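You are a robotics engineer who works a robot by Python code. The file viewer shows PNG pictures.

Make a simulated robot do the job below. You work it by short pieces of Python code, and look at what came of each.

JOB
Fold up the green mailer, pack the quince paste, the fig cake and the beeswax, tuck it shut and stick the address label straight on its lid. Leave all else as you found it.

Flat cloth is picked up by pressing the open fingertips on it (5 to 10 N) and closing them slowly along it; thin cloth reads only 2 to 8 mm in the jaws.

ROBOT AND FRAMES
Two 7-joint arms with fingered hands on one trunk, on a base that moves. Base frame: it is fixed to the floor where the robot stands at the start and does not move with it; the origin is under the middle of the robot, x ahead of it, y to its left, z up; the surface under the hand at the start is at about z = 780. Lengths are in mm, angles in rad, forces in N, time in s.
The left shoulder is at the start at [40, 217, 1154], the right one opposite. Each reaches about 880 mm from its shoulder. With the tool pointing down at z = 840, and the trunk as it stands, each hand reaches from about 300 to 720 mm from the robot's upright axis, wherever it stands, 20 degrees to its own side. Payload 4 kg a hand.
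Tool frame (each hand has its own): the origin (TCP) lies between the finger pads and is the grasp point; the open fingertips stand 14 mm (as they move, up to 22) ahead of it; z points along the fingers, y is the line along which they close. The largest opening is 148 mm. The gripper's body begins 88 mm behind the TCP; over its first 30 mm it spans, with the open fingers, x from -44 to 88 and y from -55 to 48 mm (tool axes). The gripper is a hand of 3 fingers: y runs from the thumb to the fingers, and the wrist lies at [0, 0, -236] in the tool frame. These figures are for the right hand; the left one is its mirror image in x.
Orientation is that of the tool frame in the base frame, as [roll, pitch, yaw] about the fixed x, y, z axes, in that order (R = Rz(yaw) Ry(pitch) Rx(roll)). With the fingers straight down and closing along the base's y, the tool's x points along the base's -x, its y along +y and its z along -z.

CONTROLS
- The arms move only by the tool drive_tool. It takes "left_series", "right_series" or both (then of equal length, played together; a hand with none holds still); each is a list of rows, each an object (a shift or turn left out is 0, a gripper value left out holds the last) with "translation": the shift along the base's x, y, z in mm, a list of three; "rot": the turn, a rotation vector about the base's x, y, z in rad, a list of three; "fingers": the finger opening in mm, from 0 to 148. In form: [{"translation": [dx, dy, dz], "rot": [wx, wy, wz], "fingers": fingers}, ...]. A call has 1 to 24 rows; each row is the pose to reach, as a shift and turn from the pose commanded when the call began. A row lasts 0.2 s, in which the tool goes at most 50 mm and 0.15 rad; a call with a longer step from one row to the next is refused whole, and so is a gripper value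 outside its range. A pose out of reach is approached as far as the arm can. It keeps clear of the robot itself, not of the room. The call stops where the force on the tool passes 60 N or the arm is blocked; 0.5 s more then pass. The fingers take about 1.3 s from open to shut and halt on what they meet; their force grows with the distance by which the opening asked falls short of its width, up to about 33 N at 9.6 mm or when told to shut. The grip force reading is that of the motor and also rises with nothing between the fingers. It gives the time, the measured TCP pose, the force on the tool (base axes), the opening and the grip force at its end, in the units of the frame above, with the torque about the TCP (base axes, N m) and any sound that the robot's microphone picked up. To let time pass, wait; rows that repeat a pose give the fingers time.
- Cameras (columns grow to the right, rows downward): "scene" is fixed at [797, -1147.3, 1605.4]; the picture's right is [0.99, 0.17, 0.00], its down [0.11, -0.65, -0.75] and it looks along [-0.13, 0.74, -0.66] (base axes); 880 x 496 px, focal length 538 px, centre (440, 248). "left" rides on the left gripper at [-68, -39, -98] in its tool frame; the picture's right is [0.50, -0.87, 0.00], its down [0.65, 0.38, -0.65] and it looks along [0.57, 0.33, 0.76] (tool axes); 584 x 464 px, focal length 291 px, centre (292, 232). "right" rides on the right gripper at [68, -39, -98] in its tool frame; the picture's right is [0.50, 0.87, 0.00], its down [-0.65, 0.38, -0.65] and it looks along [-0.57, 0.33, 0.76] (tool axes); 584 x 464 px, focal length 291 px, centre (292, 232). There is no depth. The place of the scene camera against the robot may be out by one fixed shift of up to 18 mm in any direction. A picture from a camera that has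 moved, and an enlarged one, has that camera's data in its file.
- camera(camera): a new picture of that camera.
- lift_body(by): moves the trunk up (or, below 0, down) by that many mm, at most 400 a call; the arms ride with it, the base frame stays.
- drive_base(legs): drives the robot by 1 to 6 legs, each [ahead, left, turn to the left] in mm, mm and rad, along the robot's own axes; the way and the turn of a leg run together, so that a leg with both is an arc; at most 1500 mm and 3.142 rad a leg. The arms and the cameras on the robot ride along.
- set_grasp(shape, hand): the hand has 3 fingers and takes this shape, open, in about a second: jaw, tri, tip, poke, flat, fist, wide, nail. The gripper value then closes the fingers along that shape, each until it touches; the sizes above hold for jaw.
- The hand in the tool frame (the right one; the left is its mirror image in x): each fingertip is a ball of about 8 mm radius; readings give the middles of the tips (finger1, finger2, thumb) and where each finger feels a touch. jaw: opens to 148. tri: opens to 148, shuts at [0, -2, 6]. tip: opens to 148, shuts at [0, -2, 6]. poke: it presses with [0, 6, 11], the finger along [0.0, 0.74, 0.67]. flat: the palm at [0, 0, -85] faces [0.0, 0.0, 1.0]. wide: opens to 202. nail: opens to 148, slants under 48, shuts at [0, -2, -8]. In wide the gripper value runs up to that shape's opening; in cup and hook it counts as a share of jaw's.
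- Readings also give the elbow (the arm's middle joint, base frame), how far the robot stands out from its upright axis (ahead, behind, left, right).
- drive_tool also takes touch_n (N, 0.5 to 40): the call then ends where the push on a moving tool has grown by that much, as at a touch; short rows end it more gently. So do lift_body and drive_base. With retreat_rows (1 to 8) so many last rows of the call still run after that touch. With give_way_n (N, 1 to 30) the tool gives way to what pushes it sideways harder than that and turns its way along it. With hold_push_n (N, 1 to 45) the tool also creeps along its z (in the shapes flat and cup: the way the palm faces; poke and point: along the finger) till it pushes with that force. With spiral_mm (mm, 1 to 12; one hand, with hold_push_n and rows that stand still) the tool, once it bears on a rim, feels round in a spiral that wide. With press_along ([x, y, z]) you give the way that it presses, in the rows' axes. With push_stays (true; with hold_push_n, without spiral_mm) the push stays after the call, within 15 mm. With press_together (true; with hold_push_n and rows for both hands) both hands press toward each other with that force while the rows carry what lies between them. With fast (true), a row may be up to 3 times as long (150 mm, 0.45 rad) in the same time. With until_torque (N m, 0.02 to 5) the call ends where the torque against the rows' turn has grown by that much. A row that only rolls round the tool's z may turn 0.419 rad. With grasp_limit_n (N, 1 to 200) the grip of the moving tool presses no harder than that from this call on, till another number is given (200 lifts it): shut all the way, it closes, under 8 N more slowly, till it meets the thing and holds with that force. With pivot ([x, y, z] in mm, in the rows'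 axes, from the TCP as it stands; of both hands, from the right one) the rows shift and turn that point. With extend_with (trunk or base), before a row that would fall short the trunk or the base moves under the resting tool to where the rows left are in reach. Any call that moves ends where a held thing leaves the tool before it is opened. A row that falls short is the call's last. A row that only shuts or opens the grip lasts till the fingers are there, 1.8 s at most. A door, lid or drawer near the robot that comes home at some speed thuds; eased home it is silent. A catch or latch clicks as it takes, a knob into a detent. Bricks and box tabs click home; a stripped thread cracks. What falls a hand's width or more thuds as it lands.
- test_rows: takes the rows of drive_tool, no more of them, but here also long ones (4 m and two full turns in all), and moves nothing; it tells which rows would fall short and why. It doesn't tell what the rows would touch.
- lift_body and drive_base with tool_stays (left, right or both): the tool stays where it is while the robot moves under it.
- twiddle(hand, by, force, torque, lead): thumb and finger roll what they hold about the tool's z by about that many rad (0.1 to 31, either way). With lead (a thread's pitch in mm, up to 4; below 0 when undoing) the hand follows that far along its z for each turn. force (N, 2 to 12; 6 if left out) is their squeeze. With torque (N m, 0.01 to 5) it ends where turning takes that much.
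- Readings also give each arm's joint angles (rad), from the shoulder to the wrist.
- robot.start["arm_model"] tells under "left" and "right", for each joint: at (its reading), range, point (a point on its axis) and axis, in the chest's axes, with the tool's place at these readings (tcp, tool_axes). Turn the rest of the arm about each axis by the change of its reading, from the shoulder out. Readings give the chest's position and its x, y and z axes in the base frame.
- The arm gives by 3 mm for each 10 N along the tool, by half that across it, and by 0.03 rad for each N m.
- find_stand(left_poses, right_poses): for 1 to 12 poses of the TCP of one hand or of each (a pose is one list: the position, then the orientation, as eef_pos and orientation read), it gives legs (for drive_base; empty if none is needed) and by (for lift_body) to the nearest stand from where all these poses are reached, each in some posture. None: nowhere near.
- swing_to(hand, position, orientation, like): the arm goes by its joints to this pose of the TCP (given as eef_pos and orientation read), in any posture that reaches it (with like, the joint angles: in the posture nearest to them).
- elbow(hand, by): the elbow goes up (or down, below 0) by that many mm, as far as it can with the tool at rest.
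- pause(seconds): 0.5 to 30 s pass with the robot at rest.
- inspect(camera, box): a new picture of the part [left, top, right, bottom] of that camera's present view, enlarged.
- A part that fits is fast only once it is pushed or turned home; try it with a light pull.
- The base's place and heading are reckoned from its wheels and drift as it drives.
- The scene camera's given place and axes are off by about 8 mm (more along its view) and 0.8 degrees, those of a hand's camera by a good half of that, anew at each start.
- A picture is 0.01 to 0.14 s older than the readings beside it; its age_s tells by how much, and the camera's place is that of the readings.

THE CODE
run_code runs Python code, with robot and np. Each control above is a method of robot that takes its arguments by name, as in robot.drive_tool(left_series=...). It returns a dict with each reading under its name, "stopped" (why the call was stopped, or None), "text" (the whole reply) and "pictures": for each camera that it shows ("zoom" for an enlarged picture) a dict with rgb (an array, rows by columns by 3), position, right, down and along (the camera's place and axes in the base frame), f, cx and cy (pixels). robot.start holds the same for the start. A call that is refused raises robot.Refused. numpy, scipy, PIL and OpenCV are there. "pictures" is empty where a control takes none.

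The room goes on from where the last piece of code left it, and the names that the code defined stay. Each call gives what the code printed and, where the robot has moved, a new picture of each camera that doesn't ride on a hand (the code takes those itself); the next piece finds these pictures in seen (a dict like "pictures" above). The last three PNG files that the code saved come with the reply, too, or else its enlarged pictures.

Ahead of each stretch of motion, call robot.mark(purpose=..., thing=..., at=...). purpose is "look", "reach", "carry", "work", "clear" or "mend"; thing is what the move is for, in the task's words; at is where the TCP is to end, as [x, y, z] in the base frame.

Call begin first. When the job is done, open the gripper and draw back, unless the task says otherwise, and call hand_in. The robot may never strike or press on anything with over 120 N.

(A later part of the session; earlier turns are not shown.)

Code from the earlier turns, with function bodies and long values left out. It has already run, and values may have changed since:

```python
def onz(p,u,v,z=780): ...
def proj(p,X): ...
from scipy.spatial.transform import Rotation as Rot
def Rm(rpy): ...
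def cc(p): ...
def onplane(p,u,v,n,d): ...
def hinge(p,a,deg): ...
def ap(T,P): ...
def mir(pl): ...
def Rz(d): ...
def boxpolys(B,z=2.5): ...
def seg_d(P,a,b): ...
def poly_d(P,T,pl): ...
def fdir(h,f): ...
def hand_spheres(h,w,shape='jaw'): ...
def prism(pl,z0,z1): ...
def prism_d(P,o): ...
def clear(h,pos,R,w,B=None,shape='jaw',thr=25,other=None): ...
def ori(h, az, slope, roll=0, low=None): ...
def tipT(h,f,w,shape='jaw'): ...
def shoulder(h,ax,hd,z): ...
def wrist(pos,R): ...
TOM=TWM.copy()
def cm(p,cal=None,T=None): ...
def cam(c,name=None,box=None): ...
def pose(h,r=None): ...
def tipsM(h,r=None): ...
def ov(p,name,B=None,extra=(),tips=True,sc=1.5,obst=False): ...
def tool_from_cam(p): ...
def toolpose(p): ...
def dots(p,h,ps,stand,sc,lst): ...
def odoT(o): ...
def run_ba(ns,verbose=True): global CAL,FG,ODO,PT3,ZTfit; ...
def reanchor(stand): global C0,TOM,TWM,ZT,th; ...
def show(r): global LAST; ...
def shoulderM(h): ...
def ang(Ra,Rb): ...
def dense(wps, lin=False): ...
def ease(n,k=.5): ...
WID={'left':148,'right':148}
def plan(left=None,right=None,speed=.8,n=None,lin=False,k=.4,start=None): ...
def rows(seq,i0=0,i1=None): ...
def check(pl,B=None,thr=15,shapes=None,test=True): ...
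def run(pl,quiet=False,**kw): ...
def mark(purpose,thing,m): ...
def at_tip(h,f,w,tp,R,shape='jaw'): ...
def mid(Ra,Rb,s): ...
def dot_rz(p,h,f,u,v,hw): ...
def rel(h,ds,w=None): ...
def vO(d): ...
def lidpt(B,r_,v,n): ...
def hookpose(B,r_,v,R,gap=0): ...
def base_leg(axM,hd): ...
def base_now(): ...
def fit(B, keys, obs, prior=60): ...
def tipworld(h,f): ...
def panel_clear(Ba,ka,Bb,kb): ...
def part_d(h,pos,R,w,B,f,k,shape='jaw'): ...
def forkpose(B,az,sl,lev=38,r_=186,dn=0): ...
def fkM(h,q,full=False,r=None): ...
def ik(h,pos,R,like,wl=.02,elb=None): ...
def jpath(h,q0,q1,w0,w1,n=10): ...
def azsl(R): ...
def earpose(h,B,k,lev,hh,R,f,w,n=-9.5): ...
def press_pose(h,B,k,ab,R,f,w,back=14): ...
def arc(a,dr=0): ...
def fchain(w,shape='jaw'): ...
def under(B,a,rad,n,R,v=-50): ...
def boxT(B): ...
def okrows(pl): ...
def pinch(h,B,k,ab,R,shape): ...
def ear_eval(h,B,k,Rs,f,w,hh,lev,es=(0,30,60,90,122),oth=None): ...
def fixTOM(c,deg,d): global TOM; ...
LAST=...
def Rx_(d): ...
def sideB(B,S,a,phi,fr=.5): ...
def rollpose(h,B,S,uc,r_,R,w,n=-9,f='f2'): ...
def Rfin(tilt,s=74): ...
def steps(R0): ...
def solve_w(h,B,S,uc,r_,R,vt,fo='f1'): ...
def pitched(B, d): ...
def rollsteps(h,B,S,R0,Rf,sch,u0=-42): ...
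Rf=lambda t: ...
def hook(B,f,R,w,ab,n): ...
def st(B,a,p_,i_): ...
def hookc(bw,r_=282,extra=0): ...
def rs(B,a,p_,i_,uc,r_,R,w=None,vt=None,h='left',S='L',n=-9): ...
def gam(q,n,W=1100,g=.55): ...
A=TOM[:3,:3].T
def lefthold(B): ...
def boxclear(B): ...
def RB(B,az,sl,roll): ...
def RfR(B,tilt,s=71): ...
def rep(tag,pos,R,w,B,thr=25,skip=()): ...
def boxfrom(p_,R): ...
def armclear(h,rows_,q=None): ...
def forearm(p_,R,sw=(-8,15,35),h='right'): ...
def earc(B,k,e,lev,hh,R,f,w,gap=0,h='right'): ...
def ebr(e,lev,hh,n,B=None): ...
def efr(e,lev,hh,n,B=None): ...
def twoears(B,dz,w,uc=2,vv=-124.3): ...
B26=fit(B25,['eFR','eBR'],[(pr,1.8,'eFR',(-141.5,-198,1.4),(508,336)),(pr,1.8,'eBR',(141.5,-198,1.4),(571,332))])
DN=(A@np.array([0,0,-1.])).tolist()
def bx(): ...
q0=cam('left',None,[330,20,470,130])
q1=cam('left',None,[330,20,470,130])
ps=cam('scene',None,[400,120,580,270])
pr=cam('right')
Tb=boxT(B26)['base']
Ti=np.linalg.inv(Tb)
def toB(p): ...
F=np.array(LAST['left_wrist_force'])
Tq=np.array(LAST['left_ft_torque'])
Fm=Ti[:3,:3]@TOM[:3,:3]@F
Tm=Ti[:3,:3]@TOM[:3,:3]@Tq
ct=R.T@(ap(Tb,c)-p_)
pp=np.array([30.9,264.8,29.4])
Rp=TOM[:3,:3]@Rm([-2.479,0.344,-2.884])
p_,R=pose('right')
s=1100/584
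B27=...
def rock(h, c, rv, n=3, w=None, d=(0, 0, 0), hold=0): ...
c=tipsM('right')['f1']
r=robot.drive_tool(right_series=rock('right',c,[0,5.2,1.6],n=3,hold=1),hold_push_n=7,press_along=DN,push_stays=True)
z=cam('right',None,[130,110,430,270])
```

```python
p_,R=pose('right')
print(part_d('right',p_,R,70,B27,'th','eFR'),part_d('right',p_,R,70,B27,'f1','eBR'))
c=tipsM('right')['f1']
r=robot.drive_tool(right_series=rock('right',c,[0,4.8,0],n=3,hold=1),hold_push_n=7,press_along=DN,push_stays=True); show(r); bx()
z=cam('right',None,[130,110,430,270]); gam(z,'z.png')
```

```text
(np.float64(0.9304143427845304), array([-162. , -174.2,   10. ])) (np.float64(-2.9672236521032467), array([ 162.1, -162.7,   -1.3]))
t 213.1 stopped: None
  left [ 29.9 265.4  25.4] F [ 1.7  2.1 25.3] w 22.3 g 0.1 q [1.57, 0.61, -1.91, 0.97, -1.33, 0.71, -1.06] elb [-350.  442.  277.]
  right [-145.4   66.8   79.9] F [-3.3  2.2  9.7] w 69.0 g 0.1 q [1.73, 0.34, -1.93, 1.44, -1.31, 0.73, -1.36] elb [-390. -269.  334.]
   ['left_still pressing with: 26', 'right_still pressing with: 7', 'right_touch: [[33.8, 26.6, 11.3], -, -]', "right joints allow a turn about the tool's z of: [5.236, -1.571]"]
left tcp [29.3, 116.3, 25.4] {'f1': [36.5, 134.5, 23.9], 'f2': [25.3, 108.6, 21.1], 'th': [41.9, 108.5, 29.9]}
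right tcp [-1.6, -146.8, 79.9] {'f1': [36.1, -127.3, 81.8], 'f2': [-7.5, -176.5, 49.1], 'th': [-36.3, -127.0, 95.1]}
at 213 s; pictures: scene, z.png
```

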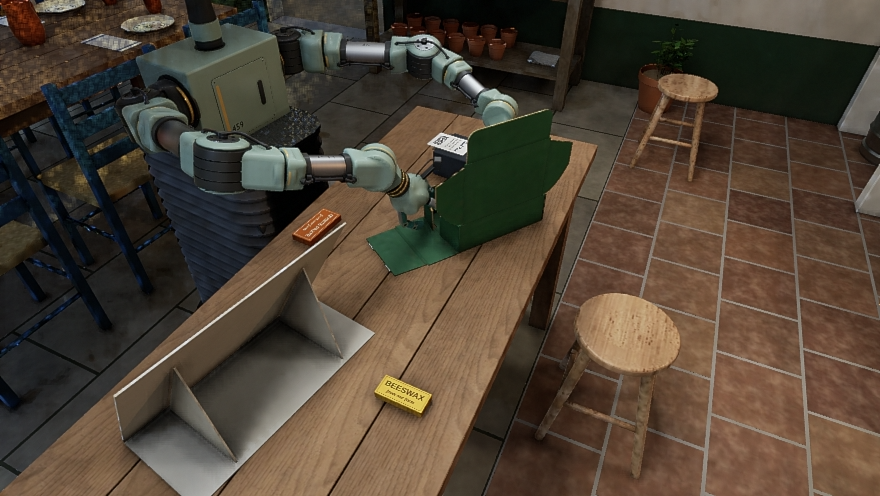

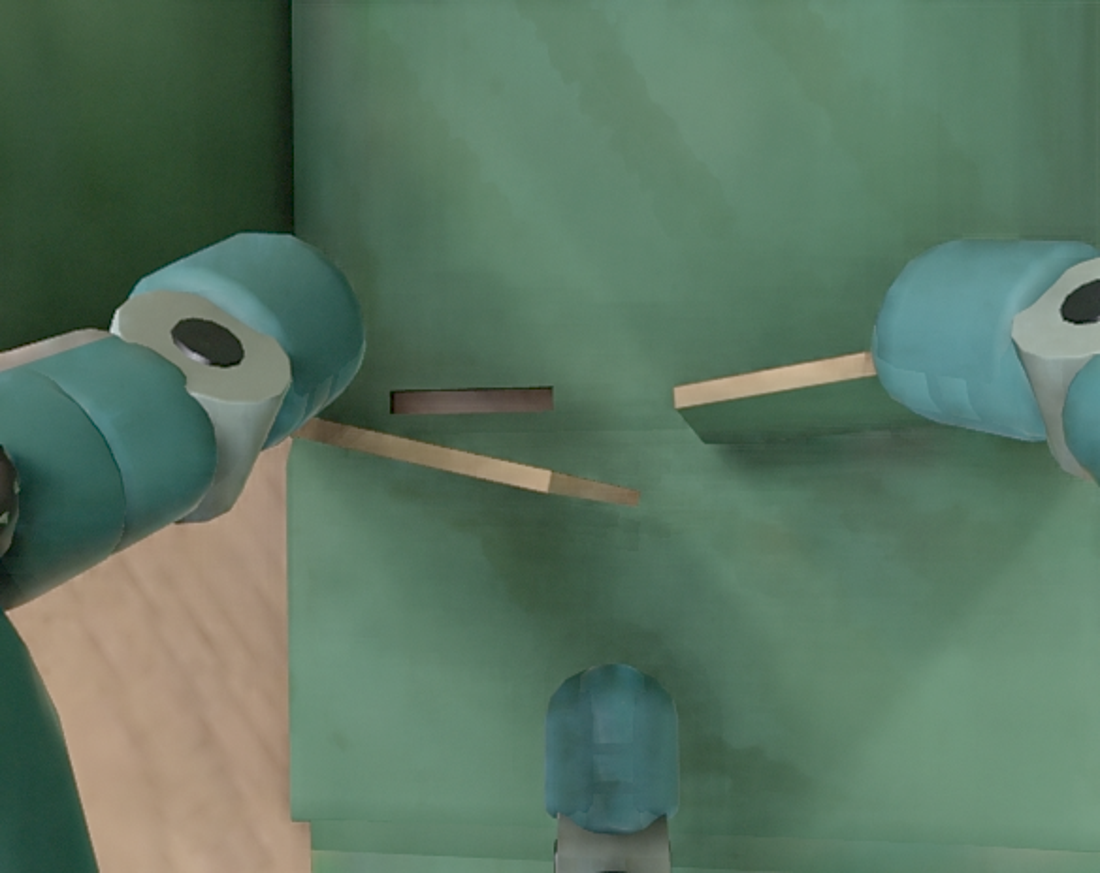

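```python
s=1100/584
pr=cam('right'); 
B27=fit(B27,['fw','eFR','bw','eBR'],[(z,s,'eFR',(-141.5,-198,1.4),(549,482)),(z,s,'eFR',(-86,-197,1.4),(638,498)),(z,s,'eBR',(141.5,-198,1.4),(675,397)),(z,s,'eBR',(86,-197,0),(706,443))])
ov(z,'zo.png',B27,sc=1.9); ov(pr,'ro.png',B27,sc=1.8)
T=boxT(B27)
for k,sg in (('eFR',-1),('eBR',1)):
    print(k,[ap(Ti@T[k],[sg*a,-b,1.4]).round(1).tolist() for a,b in ((158,121),(154.5,174),(141.5,198))])
```

```text
{'fw': 84.3, 'eFR': 75.5, 'bw': 93.0, 'eBR': 85.1} res [ 0.3 -0.3 -2.3  0.1  0.1 -0.2  7.7  0. ]
eFR [[-89.6, -121.1, 77.1], [-38.2, -134.4, 78.8], [-13.8, -140.4, 68.1]]
eBR [[78.0, -121.1, 77.4], [25.5, -125.6, 71.1], [2.3, -127.7, 56.9]]
at 213 s; pictures: zo.png, ro.png
```

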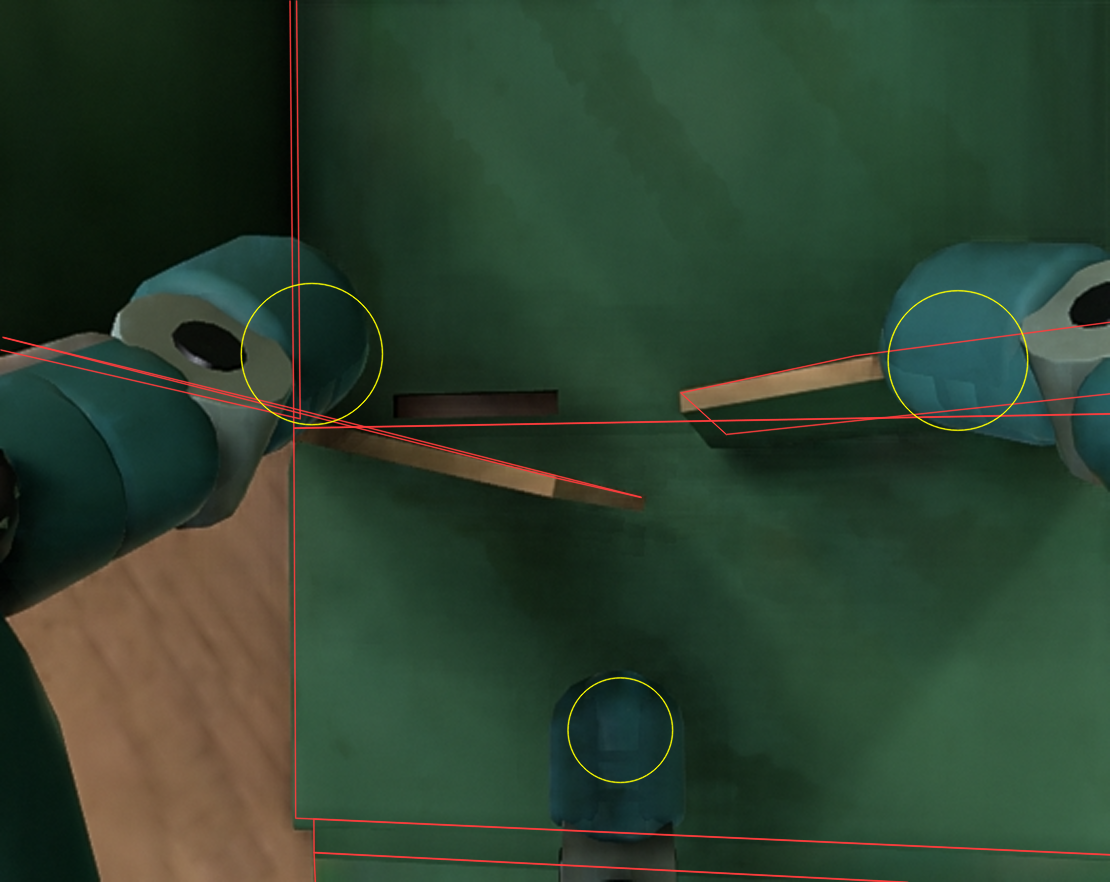

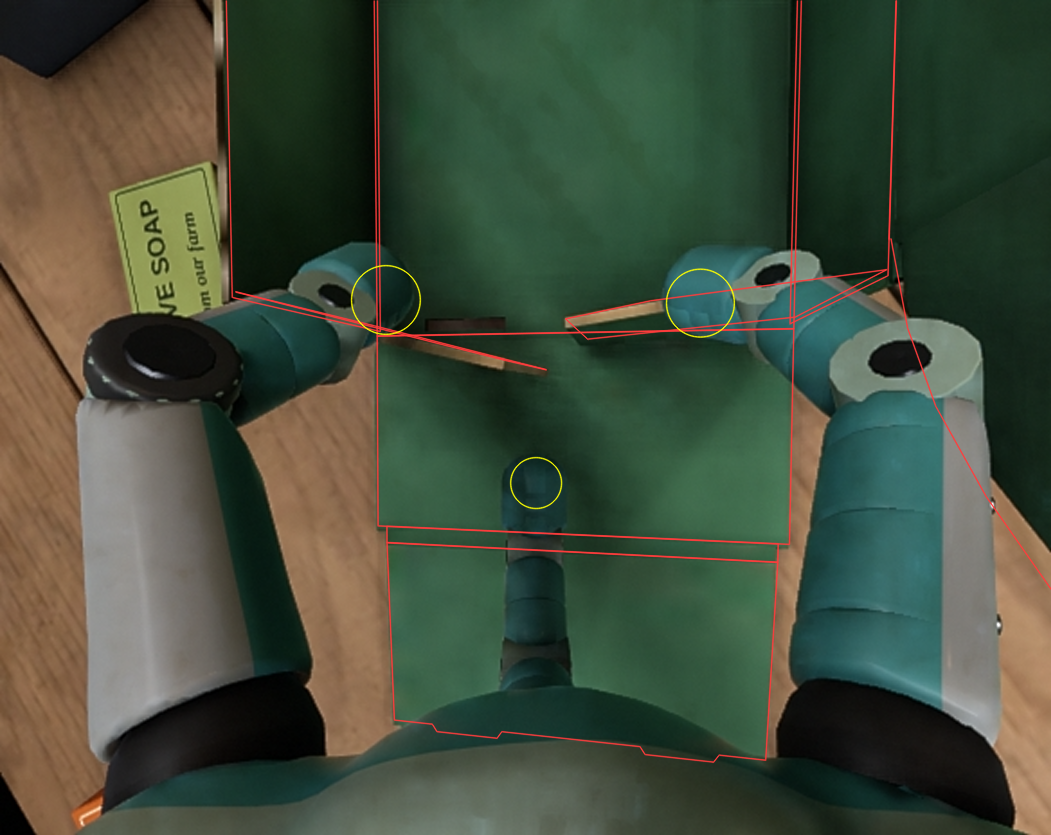

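```python
def rocks(h,c,seq):
    p_,R=pose(h); out=[]
    for rv,d,w in seq:
        v=Tb[:3,:3]@np.radians(np.array(rv,float)); Q=Rot.from_rotvec(v).as_matrix()
        out.append(dict(translation=(A@(c+Q@(p_-c)-p_+Tb[:3,:3]@np.array(d,float))).tolist(),rot=(A@v).tolist(),**({} if w is None else {'fingers':w})))
    return out
c=tipsM('right')['f1']
seq=[([0,-.5,3],[-.5,0,0],74),([0,-2,5.8],[-1.5,0,0],74),([0,-4,6.5],[-1.5,0,0],74),([0,-6.5,6.5],[-1.5,0,0],74),([0,-8.5,6.5],[-1,0,0],74),([0,-10,6.5],[-1,0,0],74),([0,-10,6.5],[-1,0,0],74)]
mark('work','green mailer: press both right ears down',pose('right')[0]-[0,0,6])
r=robot.drive_tool(right_series=rocks('right',c,seq),hold_push_n=11,press_along=DN,push_stays=True); WID['right']=74; show(r); bx()
pr=cam('right'); ov(pr,'ro.png',B27,sc=1.8)
q2=cam('left',None,[330,20,470,130]); gam(q2,'b.png',800)
```

```text
t 215.1 stopped: None
  left [ 30.3 265.6  25.3] F [-0.4  2.2 26. ] w 22.3 g 0.1 q [1.57, 0.61, -1.91, 0.98, -1.33, 0.7, -1.05] elb [-348.  447.  276.]
  right [-143.6   59.8   72.1] F [ 1.3 -1.8  6.9] w 66.5 g 1.5 q [1.76, 0.34, -1.98, 1.48, -1.42, 0.68, -1.39] elb [-392. -269.  341.]
   ['left_still pressing with: 26', 'right_still pressing with: 11', 'right_touch: [[33.8, 22.8, 10.1], -, [-4.6, -40.3, 10.4]]', "right joints allow a turn about the tool's z of: [5.236, -1.571]"]
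left tcp [29.5, 116.7, 25.3] {'f1': [36.6, 134.9, 23.9], 'f2': [24.7, 109.2, 20.0], 'th': [42.1, 108.9, 29.9]}
right tcp [4.0, -151.6, 72.1] {'f1': [37.7, -127.2, 82.2], 'f2': [6.7, -178.4, 43.7], 'th': [-33.0, -136.5, 80.3]}
at 215 s; pictures: scene, ro.png, b.png
```

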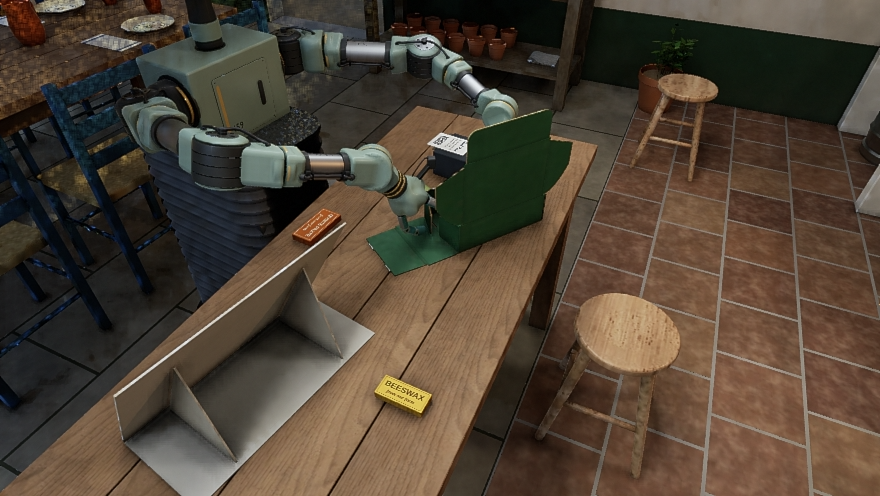

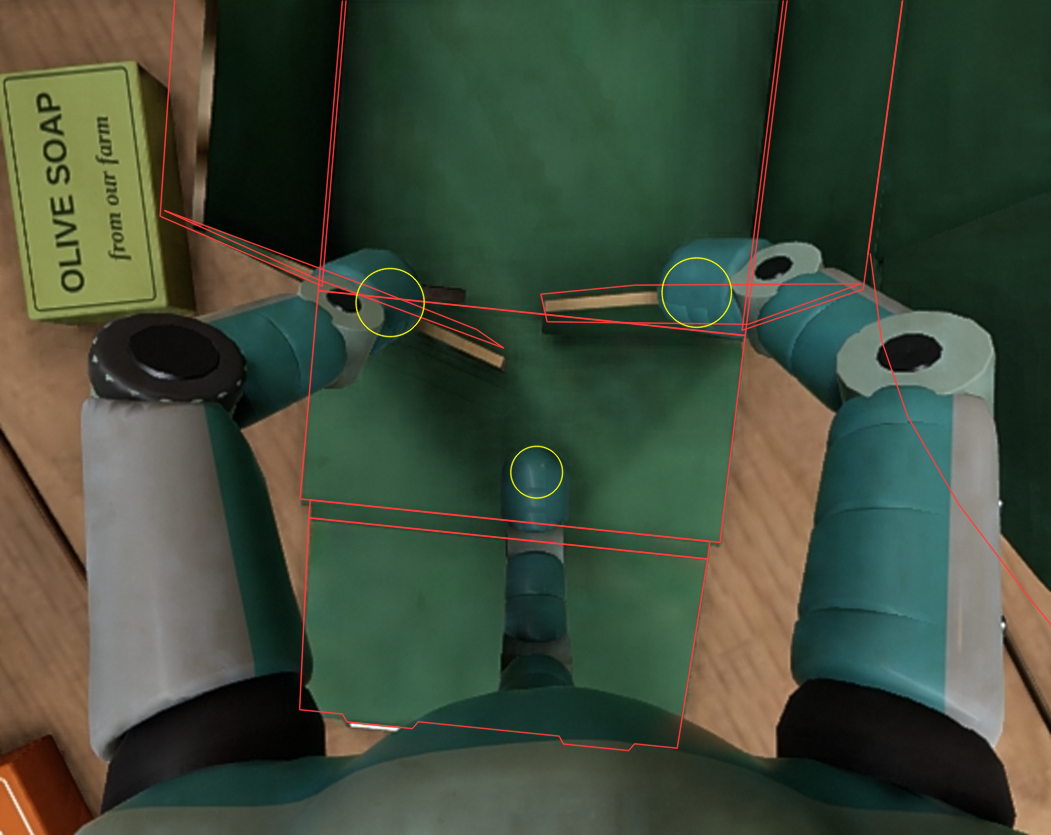

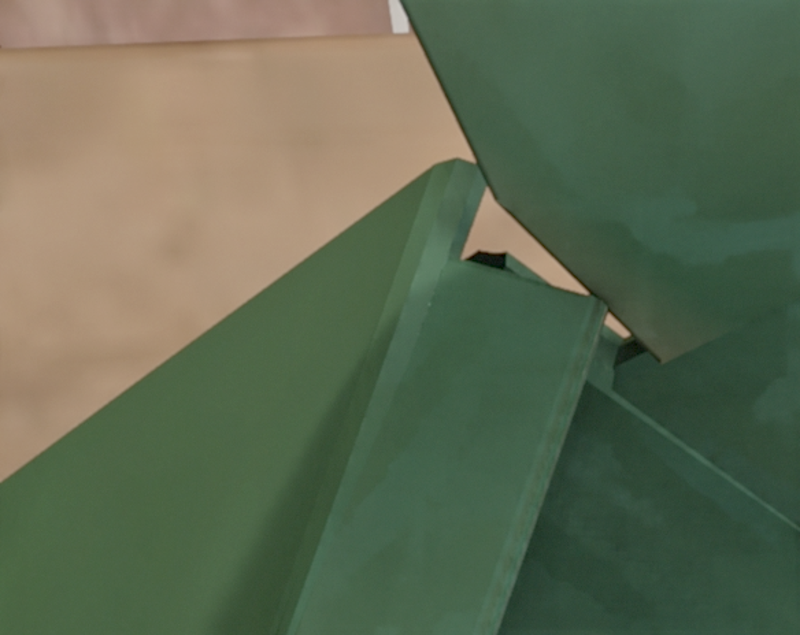

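```python
c=ap(Tb,[-46,118.5,84])
seq=[([0,-2.5*s_,0],[0,0,0],None) for s_ in (.3,.6,.85,1,1,1,1,1)]
mark('work','green mailer: press the left tabs into their slots',pose('left')[0]-[0,0,4])
r=robot.drive_tool(left_series=rocks('left',c,seq),hold_push_n=45,press_along=DN,push_stays=True); show(r); bx()
q2=cam('left',None,[330,20,470,130]); gam(q2,'b.png',800)
print([l for l in r['text'].split('\n') if 'sound' in l or 'torque' in l or 'click' in l])
```

```text
t 217.0 stopped: None
  left [ 31.7 266.2  25.6] F [-3.8  3.6 44.9] w 23.5 g 0.1 q [1.56, 0.61, -1.9, 0.96, -1.33, 0.69, -1.06] elb [-350.  444.  274.]
  right [-144.2   58.    71.4] F [ 1.1 -2.7 10.3] w 70.3 g 0.9 q [1.75, 0.34, -1.97, 1.47, -1.41, 0.68, -1.41] elb [-390. -271.  336.]
   ['left_mean force: [-2.42, 3.12, 44.23]', 'left_still pressing with: 45', 'left_touch: [-, [3.0, 5.7, 1.1], [-6.5, -10.7, 3.3]]', 'right_mean force: [0.37, -2.4, 10.47]', 'right_still pressing with: 11', 'right_touch: [[34.7, 22.0, 10.7], -, [-4.4, -41.7, 8.9]]', "left joints allow a turn about the tool's z of: [1.92, -4.712]"]
left tcp [30.3, 118.0, 25.6] {'f1': [37.4, 136.2, 24.4], 'f2': [26.3, 110.3, 21.4], 'th': [42.8, 109.8, 31.2]}
right tcp [4.4, -153.4, 71.4] {'f1': [38.6, -127.7, 82.5], 'f2': [7.2, -182.5, 39.9], 'th': [-34.2, -137.9, 79.8]}
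['left_ft_torque: [2.71, 2.17, -0.2]', 'right_ft_torque: [0.26, -0.02, -0.04]']
at 217 s; pictures: scene, b.png
```

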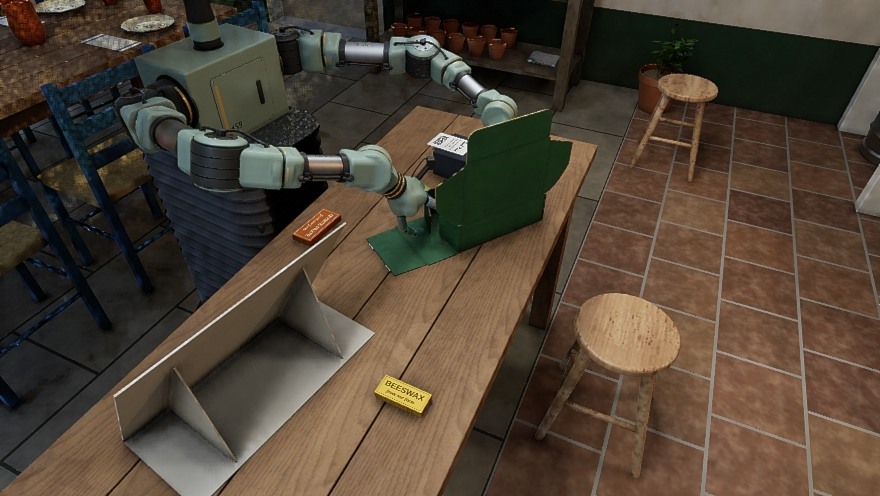

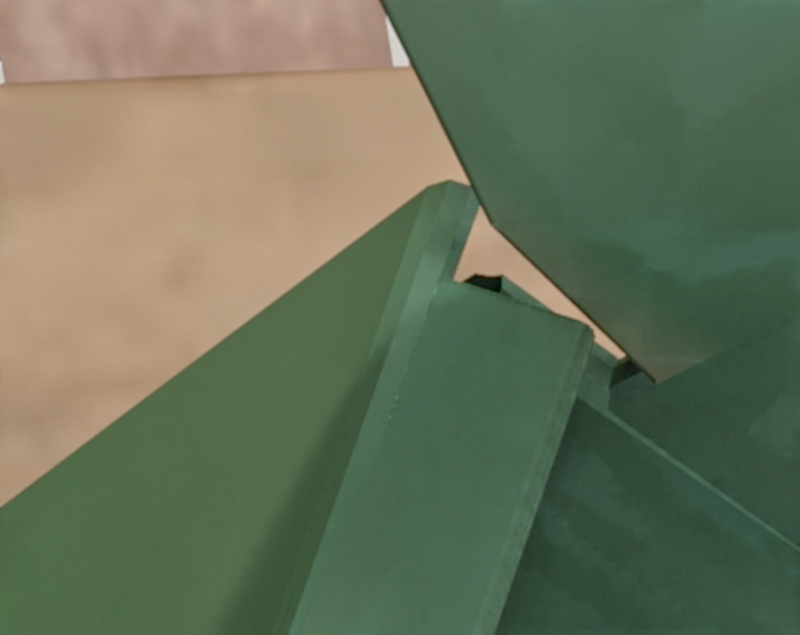

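```python
def spine(q,pts,W=800):
    qb=toB(q); s=W/q['rgb'].shape[1]; P=[onplane(qb,u/s,v/s,[1,0,0],78) for u,v in pts]; d=P[1]-P[0]
    print('spine',np.round(P,1).tolist(),'tilt',round(np.degrees(np.arctan2(d[2],-d[1])),1))
spine(q2,[(437,282),(583,325)])
seq=[([0,-1.2*s_,0],[0,-3*s_,-6*s_],31) for s_ in (.3,.6,.85,1,1,1,1)]
r=robot.drive_tool(left_series=rocks('left',c,seq)); WID['left']=31; show(r); bx()
q3=cam('left',None,[330,20,470,130]); gam(q3,'b.png',800)
print([l for l in r['text'].split('\n') if 'sound' in l or 'torque' in l or 'click' in l])
```

```text
spine [[78.0, 124.2, 81.1], [78.0, 118.2, 83.8]] tilt 24.4
t 219.0 stopped: None
  left [ 33.4 265.7  27.9] F [-2.2  6.  52.2] w 30.9 g 0.1 q [1.55, 0.62, -1.89, 0.97, -1.33, 0.67, -1.05] elb [-349.  447.  273.]
  right [-145.7   58.5   72.2] F [ 1.7 -1.6 10.5] w 70.6 g 0.6 q [1.75, 0.34, -1.97, 1.47, -1.41, 0.68, -1.41] elb [-389. -271.  335.]
   ['left_mean force: [0.05, 6.2, 52.29]', 'left_touch: [-, [20.2, 16.9, 9.8], -]', 'right_mean force: [1.32, -2.31, 10.24]', 'right_still pressing with: 11', 'right_touch: [[36.4, 22.8, 10.2], -, [-4.2, -41.5, 9.2]]', "left joints allow a turn about the tool's z of: [1.92, -4.887]"]
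left tcp [32.1, 118.5, 27.9] {'f1': [37.5, 142.9, 23.9], 'f2': [22.6, 109.8, 13.0], 'th': [50.5, 106.1, 36.9]}
right tcp [3.0, -153.9, 72.2] {'f1': [37.2, -128.2, 83.3], 'f2': [5.8, -183.0, 40.7], 'th': [-35.7, -138.3, 80.6]}
['left_ft_torque: [2.76, 2.2, -0.18]', 'right_ft_torque: [0.24, 0.0, -0.02]']
at 219 s; pictures: scene, b.png
```

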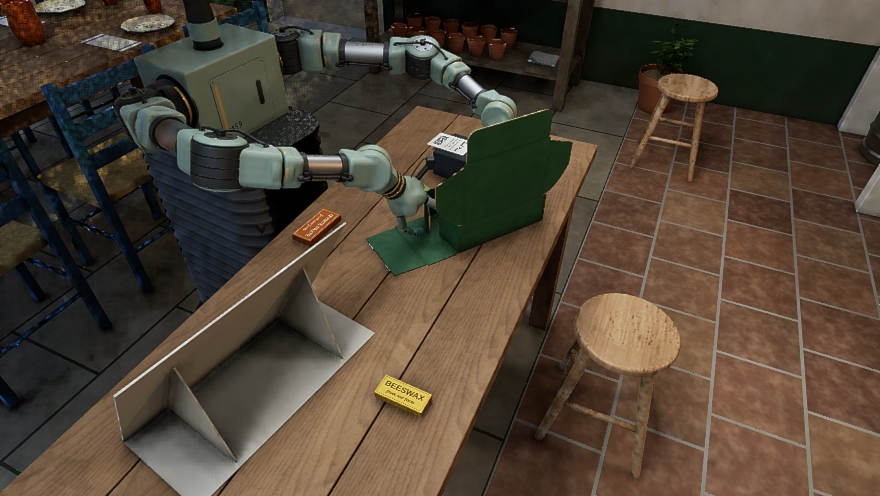

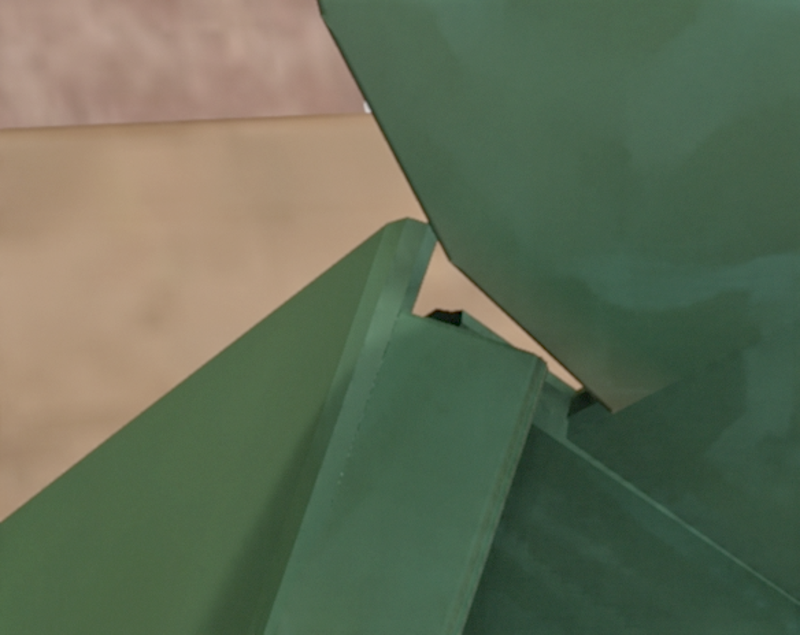

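```python
spine(q3,[(398,313),(537,357)])
q4=cam('left',None,[330,20,470,130]); gam(q4,'b.png',800); print(q4['age_s'] if 'age_s' in q4 else '')
zb=toB(z); s=1.9
for uv in [(394,396),(557,391),(557,415),(394,418),(470,431),(600,429)]:
    print(uv,onz(zb,uv[0]/s,uv[1]/s,2.8).round(1),onz(zb,uv[0]/s,uv[1]/s,0).round(1))
print(zb['position'])
z2=cam('right',None,[180,385,240,420]); gam(z2,'z2.png',900)
z3=cam('scene',None,[400,235,440,275]); gam(z3,'z3.png',900)
```

```text
spine [[78.0, 125.9, 83.1], [78.0, 120.0, 85.5]] tilt 22.2
0.111
(394, 396) [ -60.3 -118.     2.8] [ -61.3 -117.6    0. ]
(557, 391) [ -26.8 -117.8    2.8] [ -27.4 -117.3    0. ]
(557, 415) [ -26.8 -122.5    2.8] [ -27.4 -122.1    0. ]
(394, 418) [ -60.3 -122.4    2.8] [ -61.3 -122.1    0. ]
(470, 431) [ -44.5 -125.3    2.8] [ -45.3 -125.     0. ]
(600, 429) [ -18.3 -125.3    2.8] [ -18.7 -125.     0. ]
[  15.8 -149.5  210.9]
at 219 s; pictures: b.png, z2.png, z3.png
```

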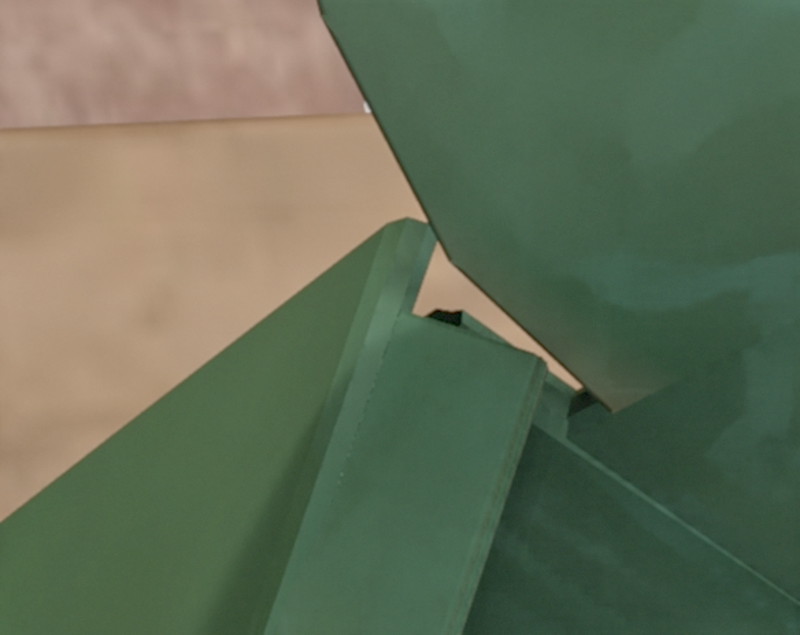

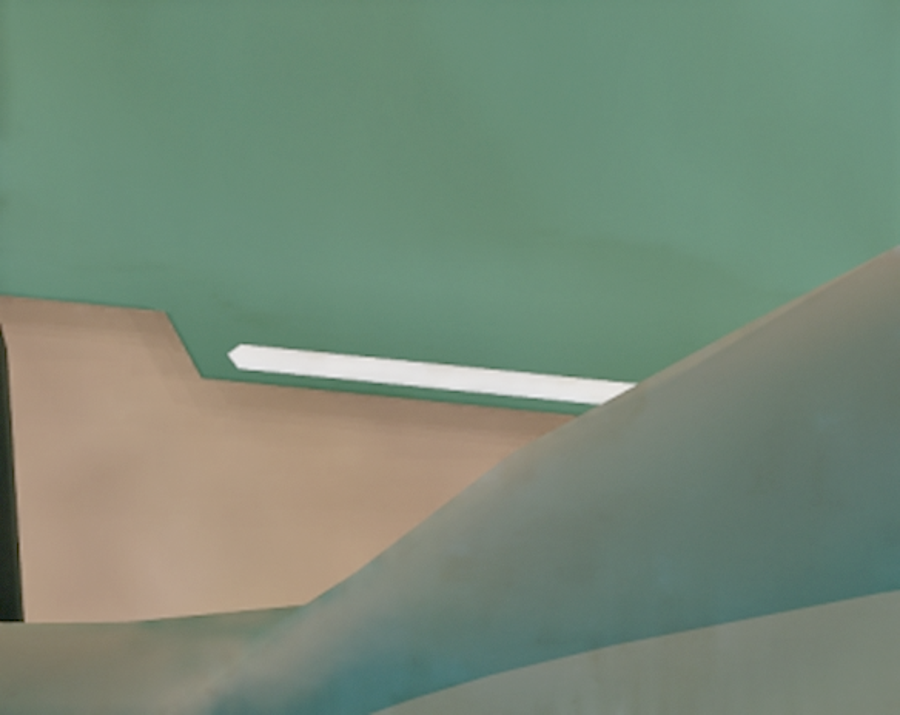

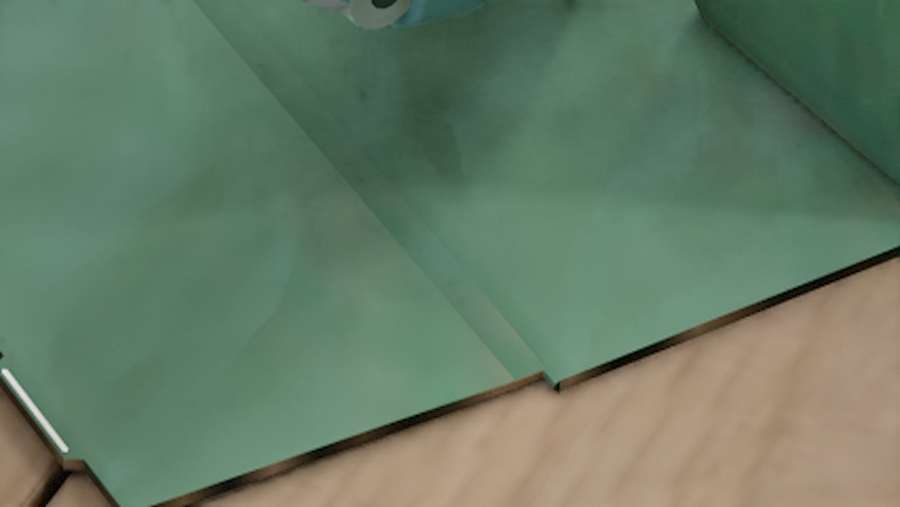

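```python
seq=[([0,0,0],[0,1.5*s_,3*s_],0) for s_ in (.5,1,1,1,1,1,1,1)]
r=robot.drive_tool(left_series=rocks('left',c,seq),hold_push_n=45,press_along=DN,push_stays=True,grasp_limit_n=18); WID['left']=0; show(r); bx()
q3=cam('left',None,[330,20,470,130]); gam(q3,'b.png',800)
print([l for l in r['text'].split('\n') if 'sound' in l or 'torque' in l or 'click' in l or 'heard' in l])
```

```text
t 220.8 stopped: None
  left [ 32.4 265.5  26.7] F [-1.4  4.3 44.9] w 8.2 g 18.1 q [1.55, 0.62, -1.88, 0.96, -1.32, 0.68, -1.07] elb [-349.  447.  273.]
  right [-145.5   56.9   72. ] F [ 1.6 -2.2 11.1] w 70.6 g 0.3 q [1.75, 0.34, -1.97, 1.47, -1.42, 0.68, -1.41] elb [-390. -269.  338.]
   ['left_mean force: [-0.84, 4.6, 43.99]', 'left_still pressing with: 45', 'left_touch: [[-7.8, 5.6, 6.3], [2.3, 0.3, 4.6], [-2.5, -6.0, 5.6]]', 'right_mean force: [0.89, -2.1, 11.06]', 'right_still pressing with: 11', 'right_touch: [[35.7, 22.2, 11.1], -, [-4.2, -41.6, 9.7]]', "left joints allow a turn about the tool's z of: [1.92, -4.887]"]
left tcp [31.4, 117.8, 26.7] {'f1': [36.3, 131.6, 23.0], 'f2': [31.7, 112.4, 21.0], 'th': [41.0, 112.2, 27.8]}
right tcp [4.1, -155.1, 72.0] {'f1': [38.3, -129.3, 83.1], 'f2': [6.9, -184.2, 40.5], 'th': [-34.6, -139.6, 80.4]}
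['left_ft_torque: [2.87, 2.29, -0.41]', 'right_ft_torque: [0.29, -0.01, -0.03]']
at 221 s; pictures: scene, b.png
```

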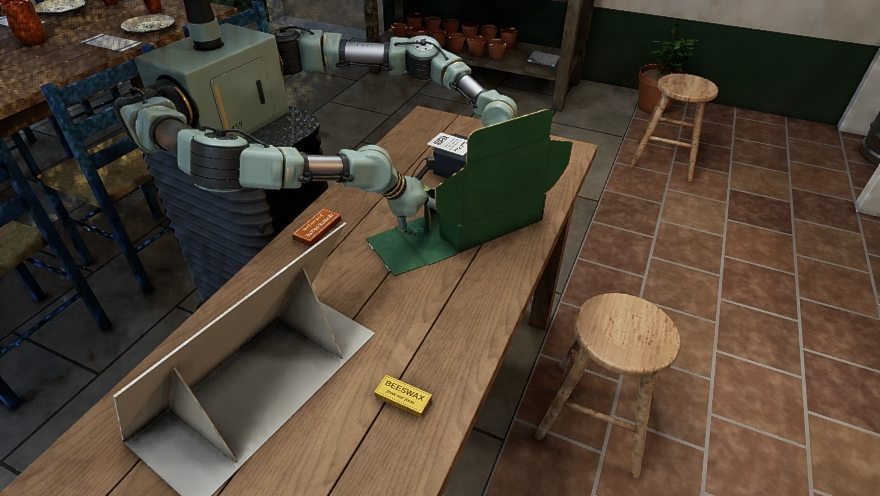

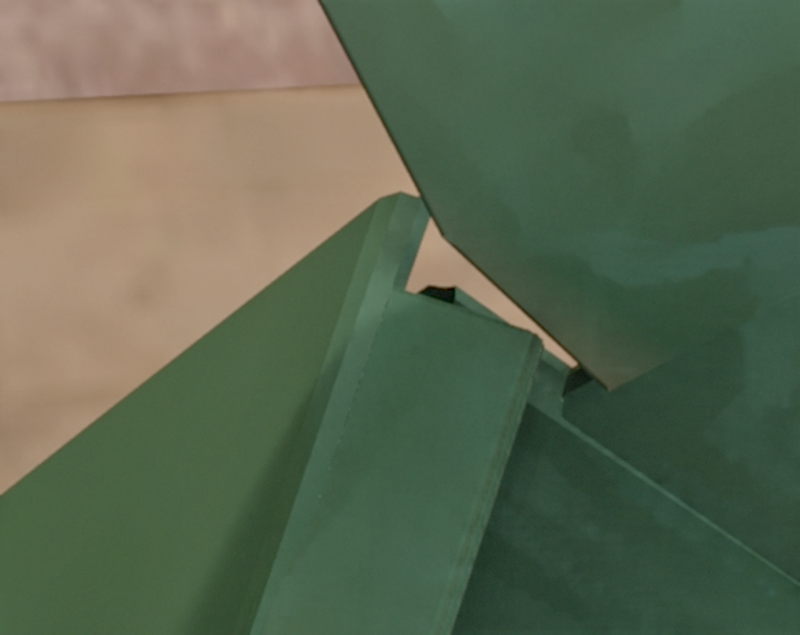

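```python
tp=tipsM('right'); c2=(tp['f1']+tp['th'])/2; ax=(tp['f1']-tp['th']); ax/=np.linalg.norm(ax); p_,R=pose('right')
B28=dict(B27,fw=92,bw=92.5,eFR=73,eBR=85,pL=68,iL=112)
oL=('left',*pose('left'),8,'jaw')
def campose(h,p_,R):
    s=1 if h=='right' else -1
    return dict(position=p_+R@np.array([68*s,-39,-98.]),right=R@np.array([.5,.866*s,0]),down=R@np.array([-.654*s,.378,-.655]),along=R@np.array([-.567*s,.327,.756]),f=291,cx=292,cy=232)
for d in (0,20,25,30,35):
    Q=Rot.from_rotvec(ax*np.radians(d)).as_matrix(); pp=c2+Q@(p_-c2); RR=Q@R
    cp=campose('right',pp,RR)
    print(d,ap(Ti,cp['position']).round(),[proj(cp,ap(Tb,[uu,118,3])).round() for uu in (-43,43)],forearm(pp,RR),clear('right',pp,RR,70,B28,thr=15)[:4],okrows({'right':[(p_,R,74),(pp,RR,74)]})[0])
```

```text
0 [   5. -155.  197.] [array([ 263., -221.]), array([ 400., -206.])] 89 [(-2, 'thtip', 'eFR'), (-1, 'f1tip', 'eBR'), (10, 'f1', 'wR')] True
20 [  10. -192.  184.] [array([278., -36.]), array([372., -29.])] 46 [(-2, 'f1tip', 'eBR'), (-1, 'thtip', 'eFR'), (9, 'f1', 'wR'), (13, 'f2tip', 'sR')] True
25 [  12. -201.  178.] [array([280.,  -4.]), array([368.,   2.])] 37 [(-2, 'f1tip', 'eBR'), (-1, 'thtip', 'eFR'), (10, 'f1', 'wR'), (10, 'f2', 'sR')] True
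30 [  13. -209.  172.] [array([282.,  25.]), array([365.,  29.])] 28 [(-2, 'f1tip', 'eBR'), (-1, 'thtip', 'eFR'), (7, 'f2', 'sR'), (9, 'f2tip', 'eFR')] True
35 [  14. -216.  165.] [array([283.,  51.]), array([363.,  55.])] 20 [(-2, 'f1tip', 'eBR'), (-1, 'thtip', 'eFR'), (3, 'f2', 'sR'), (4, 'f2tip', 'eFR')] True
at 221 s; pictures: scene
```

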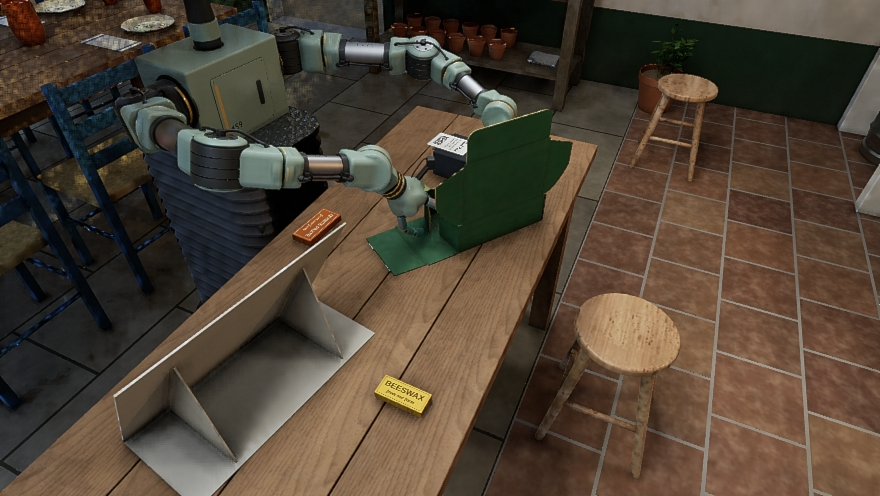

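```python
def BP(p): return ap(Tb,p)
for az,sl,roll,pb in [(65,45,-60,(10,20,110)),(70,42,-60,(5,10,105)),(65,45,-60,(15,40,105)),(60,45,-60,(20,50,110)),(75,40,-60,(0,30,95))]:
    RR=RB(B28,az,sl,roll); pp=BP(pb); cp=campose('right',pp,RR)
    print((az,sl,pb),ap(Ti,cp['position']).round(),[proj(cp,BP([uu,118,3])).round() for uu in (-43,43)],forearm(pp,RR),clear('right',pp,RR,20,B28,thr=30,other=oL)[:4],okrows({'right':[(p_,R,74),(pp,RR,74)]})[0])
# fingertip press on the ridge
for az,sl,roll in [(60,50,-60),(70,50,-60),(65,55,0),(65,45,0),(55,55,0),(50,60,-60),(45,55,0)]:
  for uu in (45,58):
    RR=RB(B28,az,sl,roll); pp=BP([uu,116,84+9])-RR@np.array([0,0,6.])
    print((az,sl,roll,uu),forearm(pp,RR),[c_ for c_ in clear('right',pp,RR,0,B28,thr=30,other=oL) if c_[2] not in ('pL','iL','sL','eBL')][:4],round(np.linalg.norm(wrist(pp,RR)-shoulderM('right'))))
```

```text
(65, 45, (10, 20, 110)) [  4.   7. 235.] [array([182., 154.]), array([278., 111.])] 170 [(22, 'f1', 'lid')] True
(70, 42, (5, 10, 105)) [ -2.  -9. 229.] [array([191., 138.]), array([290., 104.])] 147 [(25, 'f1', 'lid')] True
(65, 45, (15, 40, 105)) [  9.  27. 230.] [array([184., 177.]), array([282., 132.])] 195 [(17, 'f1', 'lid'), (21, 'th', 'other')] True
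(60, 45, (20, 50, 110)) [ 13.  38. 235.] [array([182., 201.]), array([274., 149.])] 222 [(12, 'thtip', 'other'), (14, 'f1', 'lid')] True
(75, 40, (0, 30, 95)) [ -6.   6. 218.] [array([210., 151.]), array([315., 125.])] 153 [(29, 'f1', 'lid')] True
(60, 50, -60, 45) 287 [(-9, 'f2', 'other'), (-6, 'f1', 'lid'), (3, 'cam', 'lid'), (3, 'cam', 'tuck')] 718
(60, 50, -60, 58) 281 [(-12, 'f1', 'lid'), (-10, 'cam', 'lid'), (-10, 'cam', 'tuck'), (-7, 'cam', 'wL')] 724
(70, 50, -60, 45) 273 [(-10, 'f1', 'lid'), (-6, 'f2', 'other'), (-3, 'palm', 'lid'), (2, 'cam', 'lid')] 720
(70, 50, -60, 58) 267 [(-16, 'palm', 'lid'), (-12, 'f1', 'lid'), (-11, 'cam', 'lid'), (-11, 'cam', 'tuck')] 726
(65, 55, 0, 45) 283 [(-16, 'f2', 'other'), (5, 'cam', 'lid'), (6, 'f1', 'lid'), (6, 'f1', 'other')] 735
(65, 55, 0, 58) 277 [(-8, 'f2', 'other'), (-7, 'f1', 'lid'), (-2, 'palm', 'lid'), (1, 'th', 'wL')] 741
(65, 45, 0, 45) 277 [(-20, 'f2', 'other'), (-4, 'cam', 'lid'), (5, 'f1', 'other'), (8, 'f1', 'lid')] 703
(65, 45, 0, 58) 271 [(-12, 'f2', 'other'), (-5, 'f1', 'lid'), (4, 'palm', 'lid'), (5, 'f1tip', 'wL')] 709
(55, 55, 0, 45) 295 [(-23, 'f2', 'other'), (-6, 'cam', 'lid'), (4, 'f1', 'other'), (9, 'cam', 'tuck')] 735
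(55, 55, 0, 58) 289 [(-12, 'f2', 'other'), (0, 'th', 'wL'), (1, 'th', 'lid'), (2, 'f1', 'lid')] 741
(50, 60, -60, 45) 301 [(-9, 'f2', 'other'), (-7, 'cam', 'wL'), (-6, 'f1', 'lid'), (-5, 'cam', 'lid')] 755
(50, 60, -60, 58) 295 [(-14, 'cam', 'wL'), (-13, 'f1', 'lid'), (-9, 'cam', 'lid'), (-6, 'palm', 'lid')] 761
(45, 55, 0, 45) 307 [(-25, 'f2', 'other'), (-18, 'cam', 'lid'), (3, 'f1', 'other'), (4, 'cam', 'tuck')] 741
(45, 55, 0, 58) 301 [(-15, 'f2', 'other'), (-5, 'cam', 'lid'), (-1, 'th', 'wL'), (1, 'th', 'lid')] 747
at 221 s; pictures: scene
```

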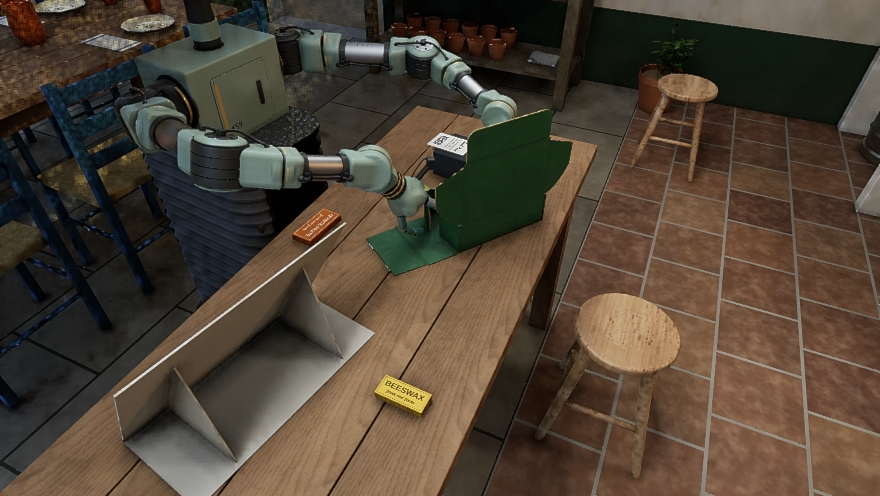

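```python
p_,R=pose('left'); Rb=Ti[:3,:3]@R; pb=ap(Ti,p_); cb=np.array([-46,118.5,84.])
print(pb,Rb.round(2))
def lp(al,be,w):
    Q=Rot.from_rotvec(np.radians([-al,be,0])).as_matrix(); return cb+Q@(pb-cb),Q@Rb
for al,be,w in [(0,0,16),(5,0,24),(10,0,33),(15,0,42),(20,0,52),(20,-4,52),(25,0,60),(25,-4,60),(30,-4,68)]:
    q,Q=lp(al,be,w); t={f:q+Q@tipT('left',f,w) for f in ('f1','f2','th')}
    # largest opening angle of the inner panel
    best=None
    for op in range(0,60):
        Bx=dict(B28,pL=68,iL=112-op)
        d=min(part_d('left',BP(q),Tb[:3,:3]@Q,w,Bx,f,'iL')[0] for f in ('f2','th'))
        if d<-1: break
    print(al,be,w,{f:x.round().tolist() for f,x in t.items()},'open',op,[c_ for c_ in clear('left',BP(q),Tb[:3,:3]@Q,w,Bx,thr=12) if c_[2] not in('iL','eFL','eBL','pL')][:6],okrows({'left':[(p_,R,8),(BP(q),Tb[:3,:3]@Q,w)]})[0])
```

```text
[ 31.4 117.8  26.7] [[-0.4 -0.6  0.7]
 [-0.8  0.5 -0. ]
 [-0.3 -0.6 -0.7]]
0 0 16 {'f1': [36.0, 134.0, 22.0], 'f2': [25.0, 110.0, 13.0], 'th': [45.0, 109.0, 31.0]} open 0 [(-4, 'palm', 'sL'), (-3, 'palm', 'fw'), (-2, 'wrist', 'sL'), (-1, 'f1tip', 'sL'), (1, 'f2tip', 'base'), (3, 'f2tip', 'sL')] True
5 0 24 {'f1': [36.0, 132.0, 21.0], 'f2': [22.0, 102.0, 12.0], 'th': [48.0, 103.0, 35.0]} open 5 [(-4, 'palm', 'sL'), (-3, 'palm', 'fw'), (-3, 'wrist', 'sL'), (-2, 'f1tip', 'sL'), (0, 'f2tip', 'base'), (3, 'f2tip', 'table')] True
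10 0 33 {'f1': [36.0, 131.0, 19.0], 'f2': [19.0, 93.0, 11.0], 'th': [51.0, 96.0, 39.0]} open 12 [(-4, 'palm', 'sL'), (-3, 'f1tip', 'sL'), (-3, 'wrist', 'sL'), (-2, 'palm', 'fw'), (-1, 'f2tip', 'base'), (2, 'f2tip', 'table')] True
15 0 42 {'f1': [37.0, 130.0, 17.0], 'f2': [16.0, 84.0, 12.0], 'th': [53.0, 91.0, 45.0]} open 19 [(-5, 'f1tip', 'sL'), (-4, 'palm', 'sL'), (-4, 'wrist', 'sL'), (-2, 'palm', 'fw'), (0, 'f2tip', 'base'), (3, 'f2tip', 'table')] True
20 0 52 {'f1': [37.0, 129.0, 15.0], 'f2': [13.0, 75.0, 13.0], 'th': [56.0, 86.0, 51.0]} open 26 [(-6, 'f1tip', 'sL'), (-4, 'palm', 'sL'), (-4, 'wrist', 'sL'), (-1, 'palm', 'fw'), (1, 'f2tip', 'base'), (4, 'f1tip', 'base')] True
20 -4 52 {'f1': [41.0, 130.0, 21.0], 'f2': [18.0, 76.0, 17.0], 'th': [59.0, 87.0, 58.0]} open 26 [(-5, 'f1tip', 'sL'), (-5, 'wrist', 'sL'), (-4, 'palm', 'sL'), (-2, 'palm', 'fw'), (5, 'f2tip', 'base'), (8, 'f2tip', 'table')] True
25 0 60 {'f1': [37.0, 126.0, 13.0], 'f2': [10.0, 66.0, 16.0], 'th': [59.0, 82.0, 57.0]} open 33 [(-8, 'f1tip', 'sL'), (-5, 'wrist', 'sL'), (-4, 'palm', 'sL'), (-1, 'palm', 'fw'), (1, 'f1tip', 'base'), (4, 'f1tip', 'table')] True
25 -4 60 {'f1': [42.0, 127.0, 18.0], 'f2': [15.0, 67.0, 20.0], 'th': [61.0, 84.0, 64.0]} open 33 [(-7, 'f1tip', 'sL'), (-5, 'wrist', 'sL'), (-4, 'palm', 'sL'), (-2, 'palm', 'fw'), (7, 'f1tip', 'base'), (8, 'f2tip', 'base')] True
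30 -4 68 {'f1': [42.0, 125.0, 16.0], 'f2': [13.0, 59.0, 23.0], 'th': [63.0, 81.0, 70.0]} open 40 [(-9, 'f1tip', 'sL'), (-6, 'wrist', 'sL'), (-5, 'palm', 'sL'), (-1, 'palm', 'fw'), (4, 'f1tip', 'base'), (5, 'thtip', 'bw')] True
at 221 s; pictures: scene
```

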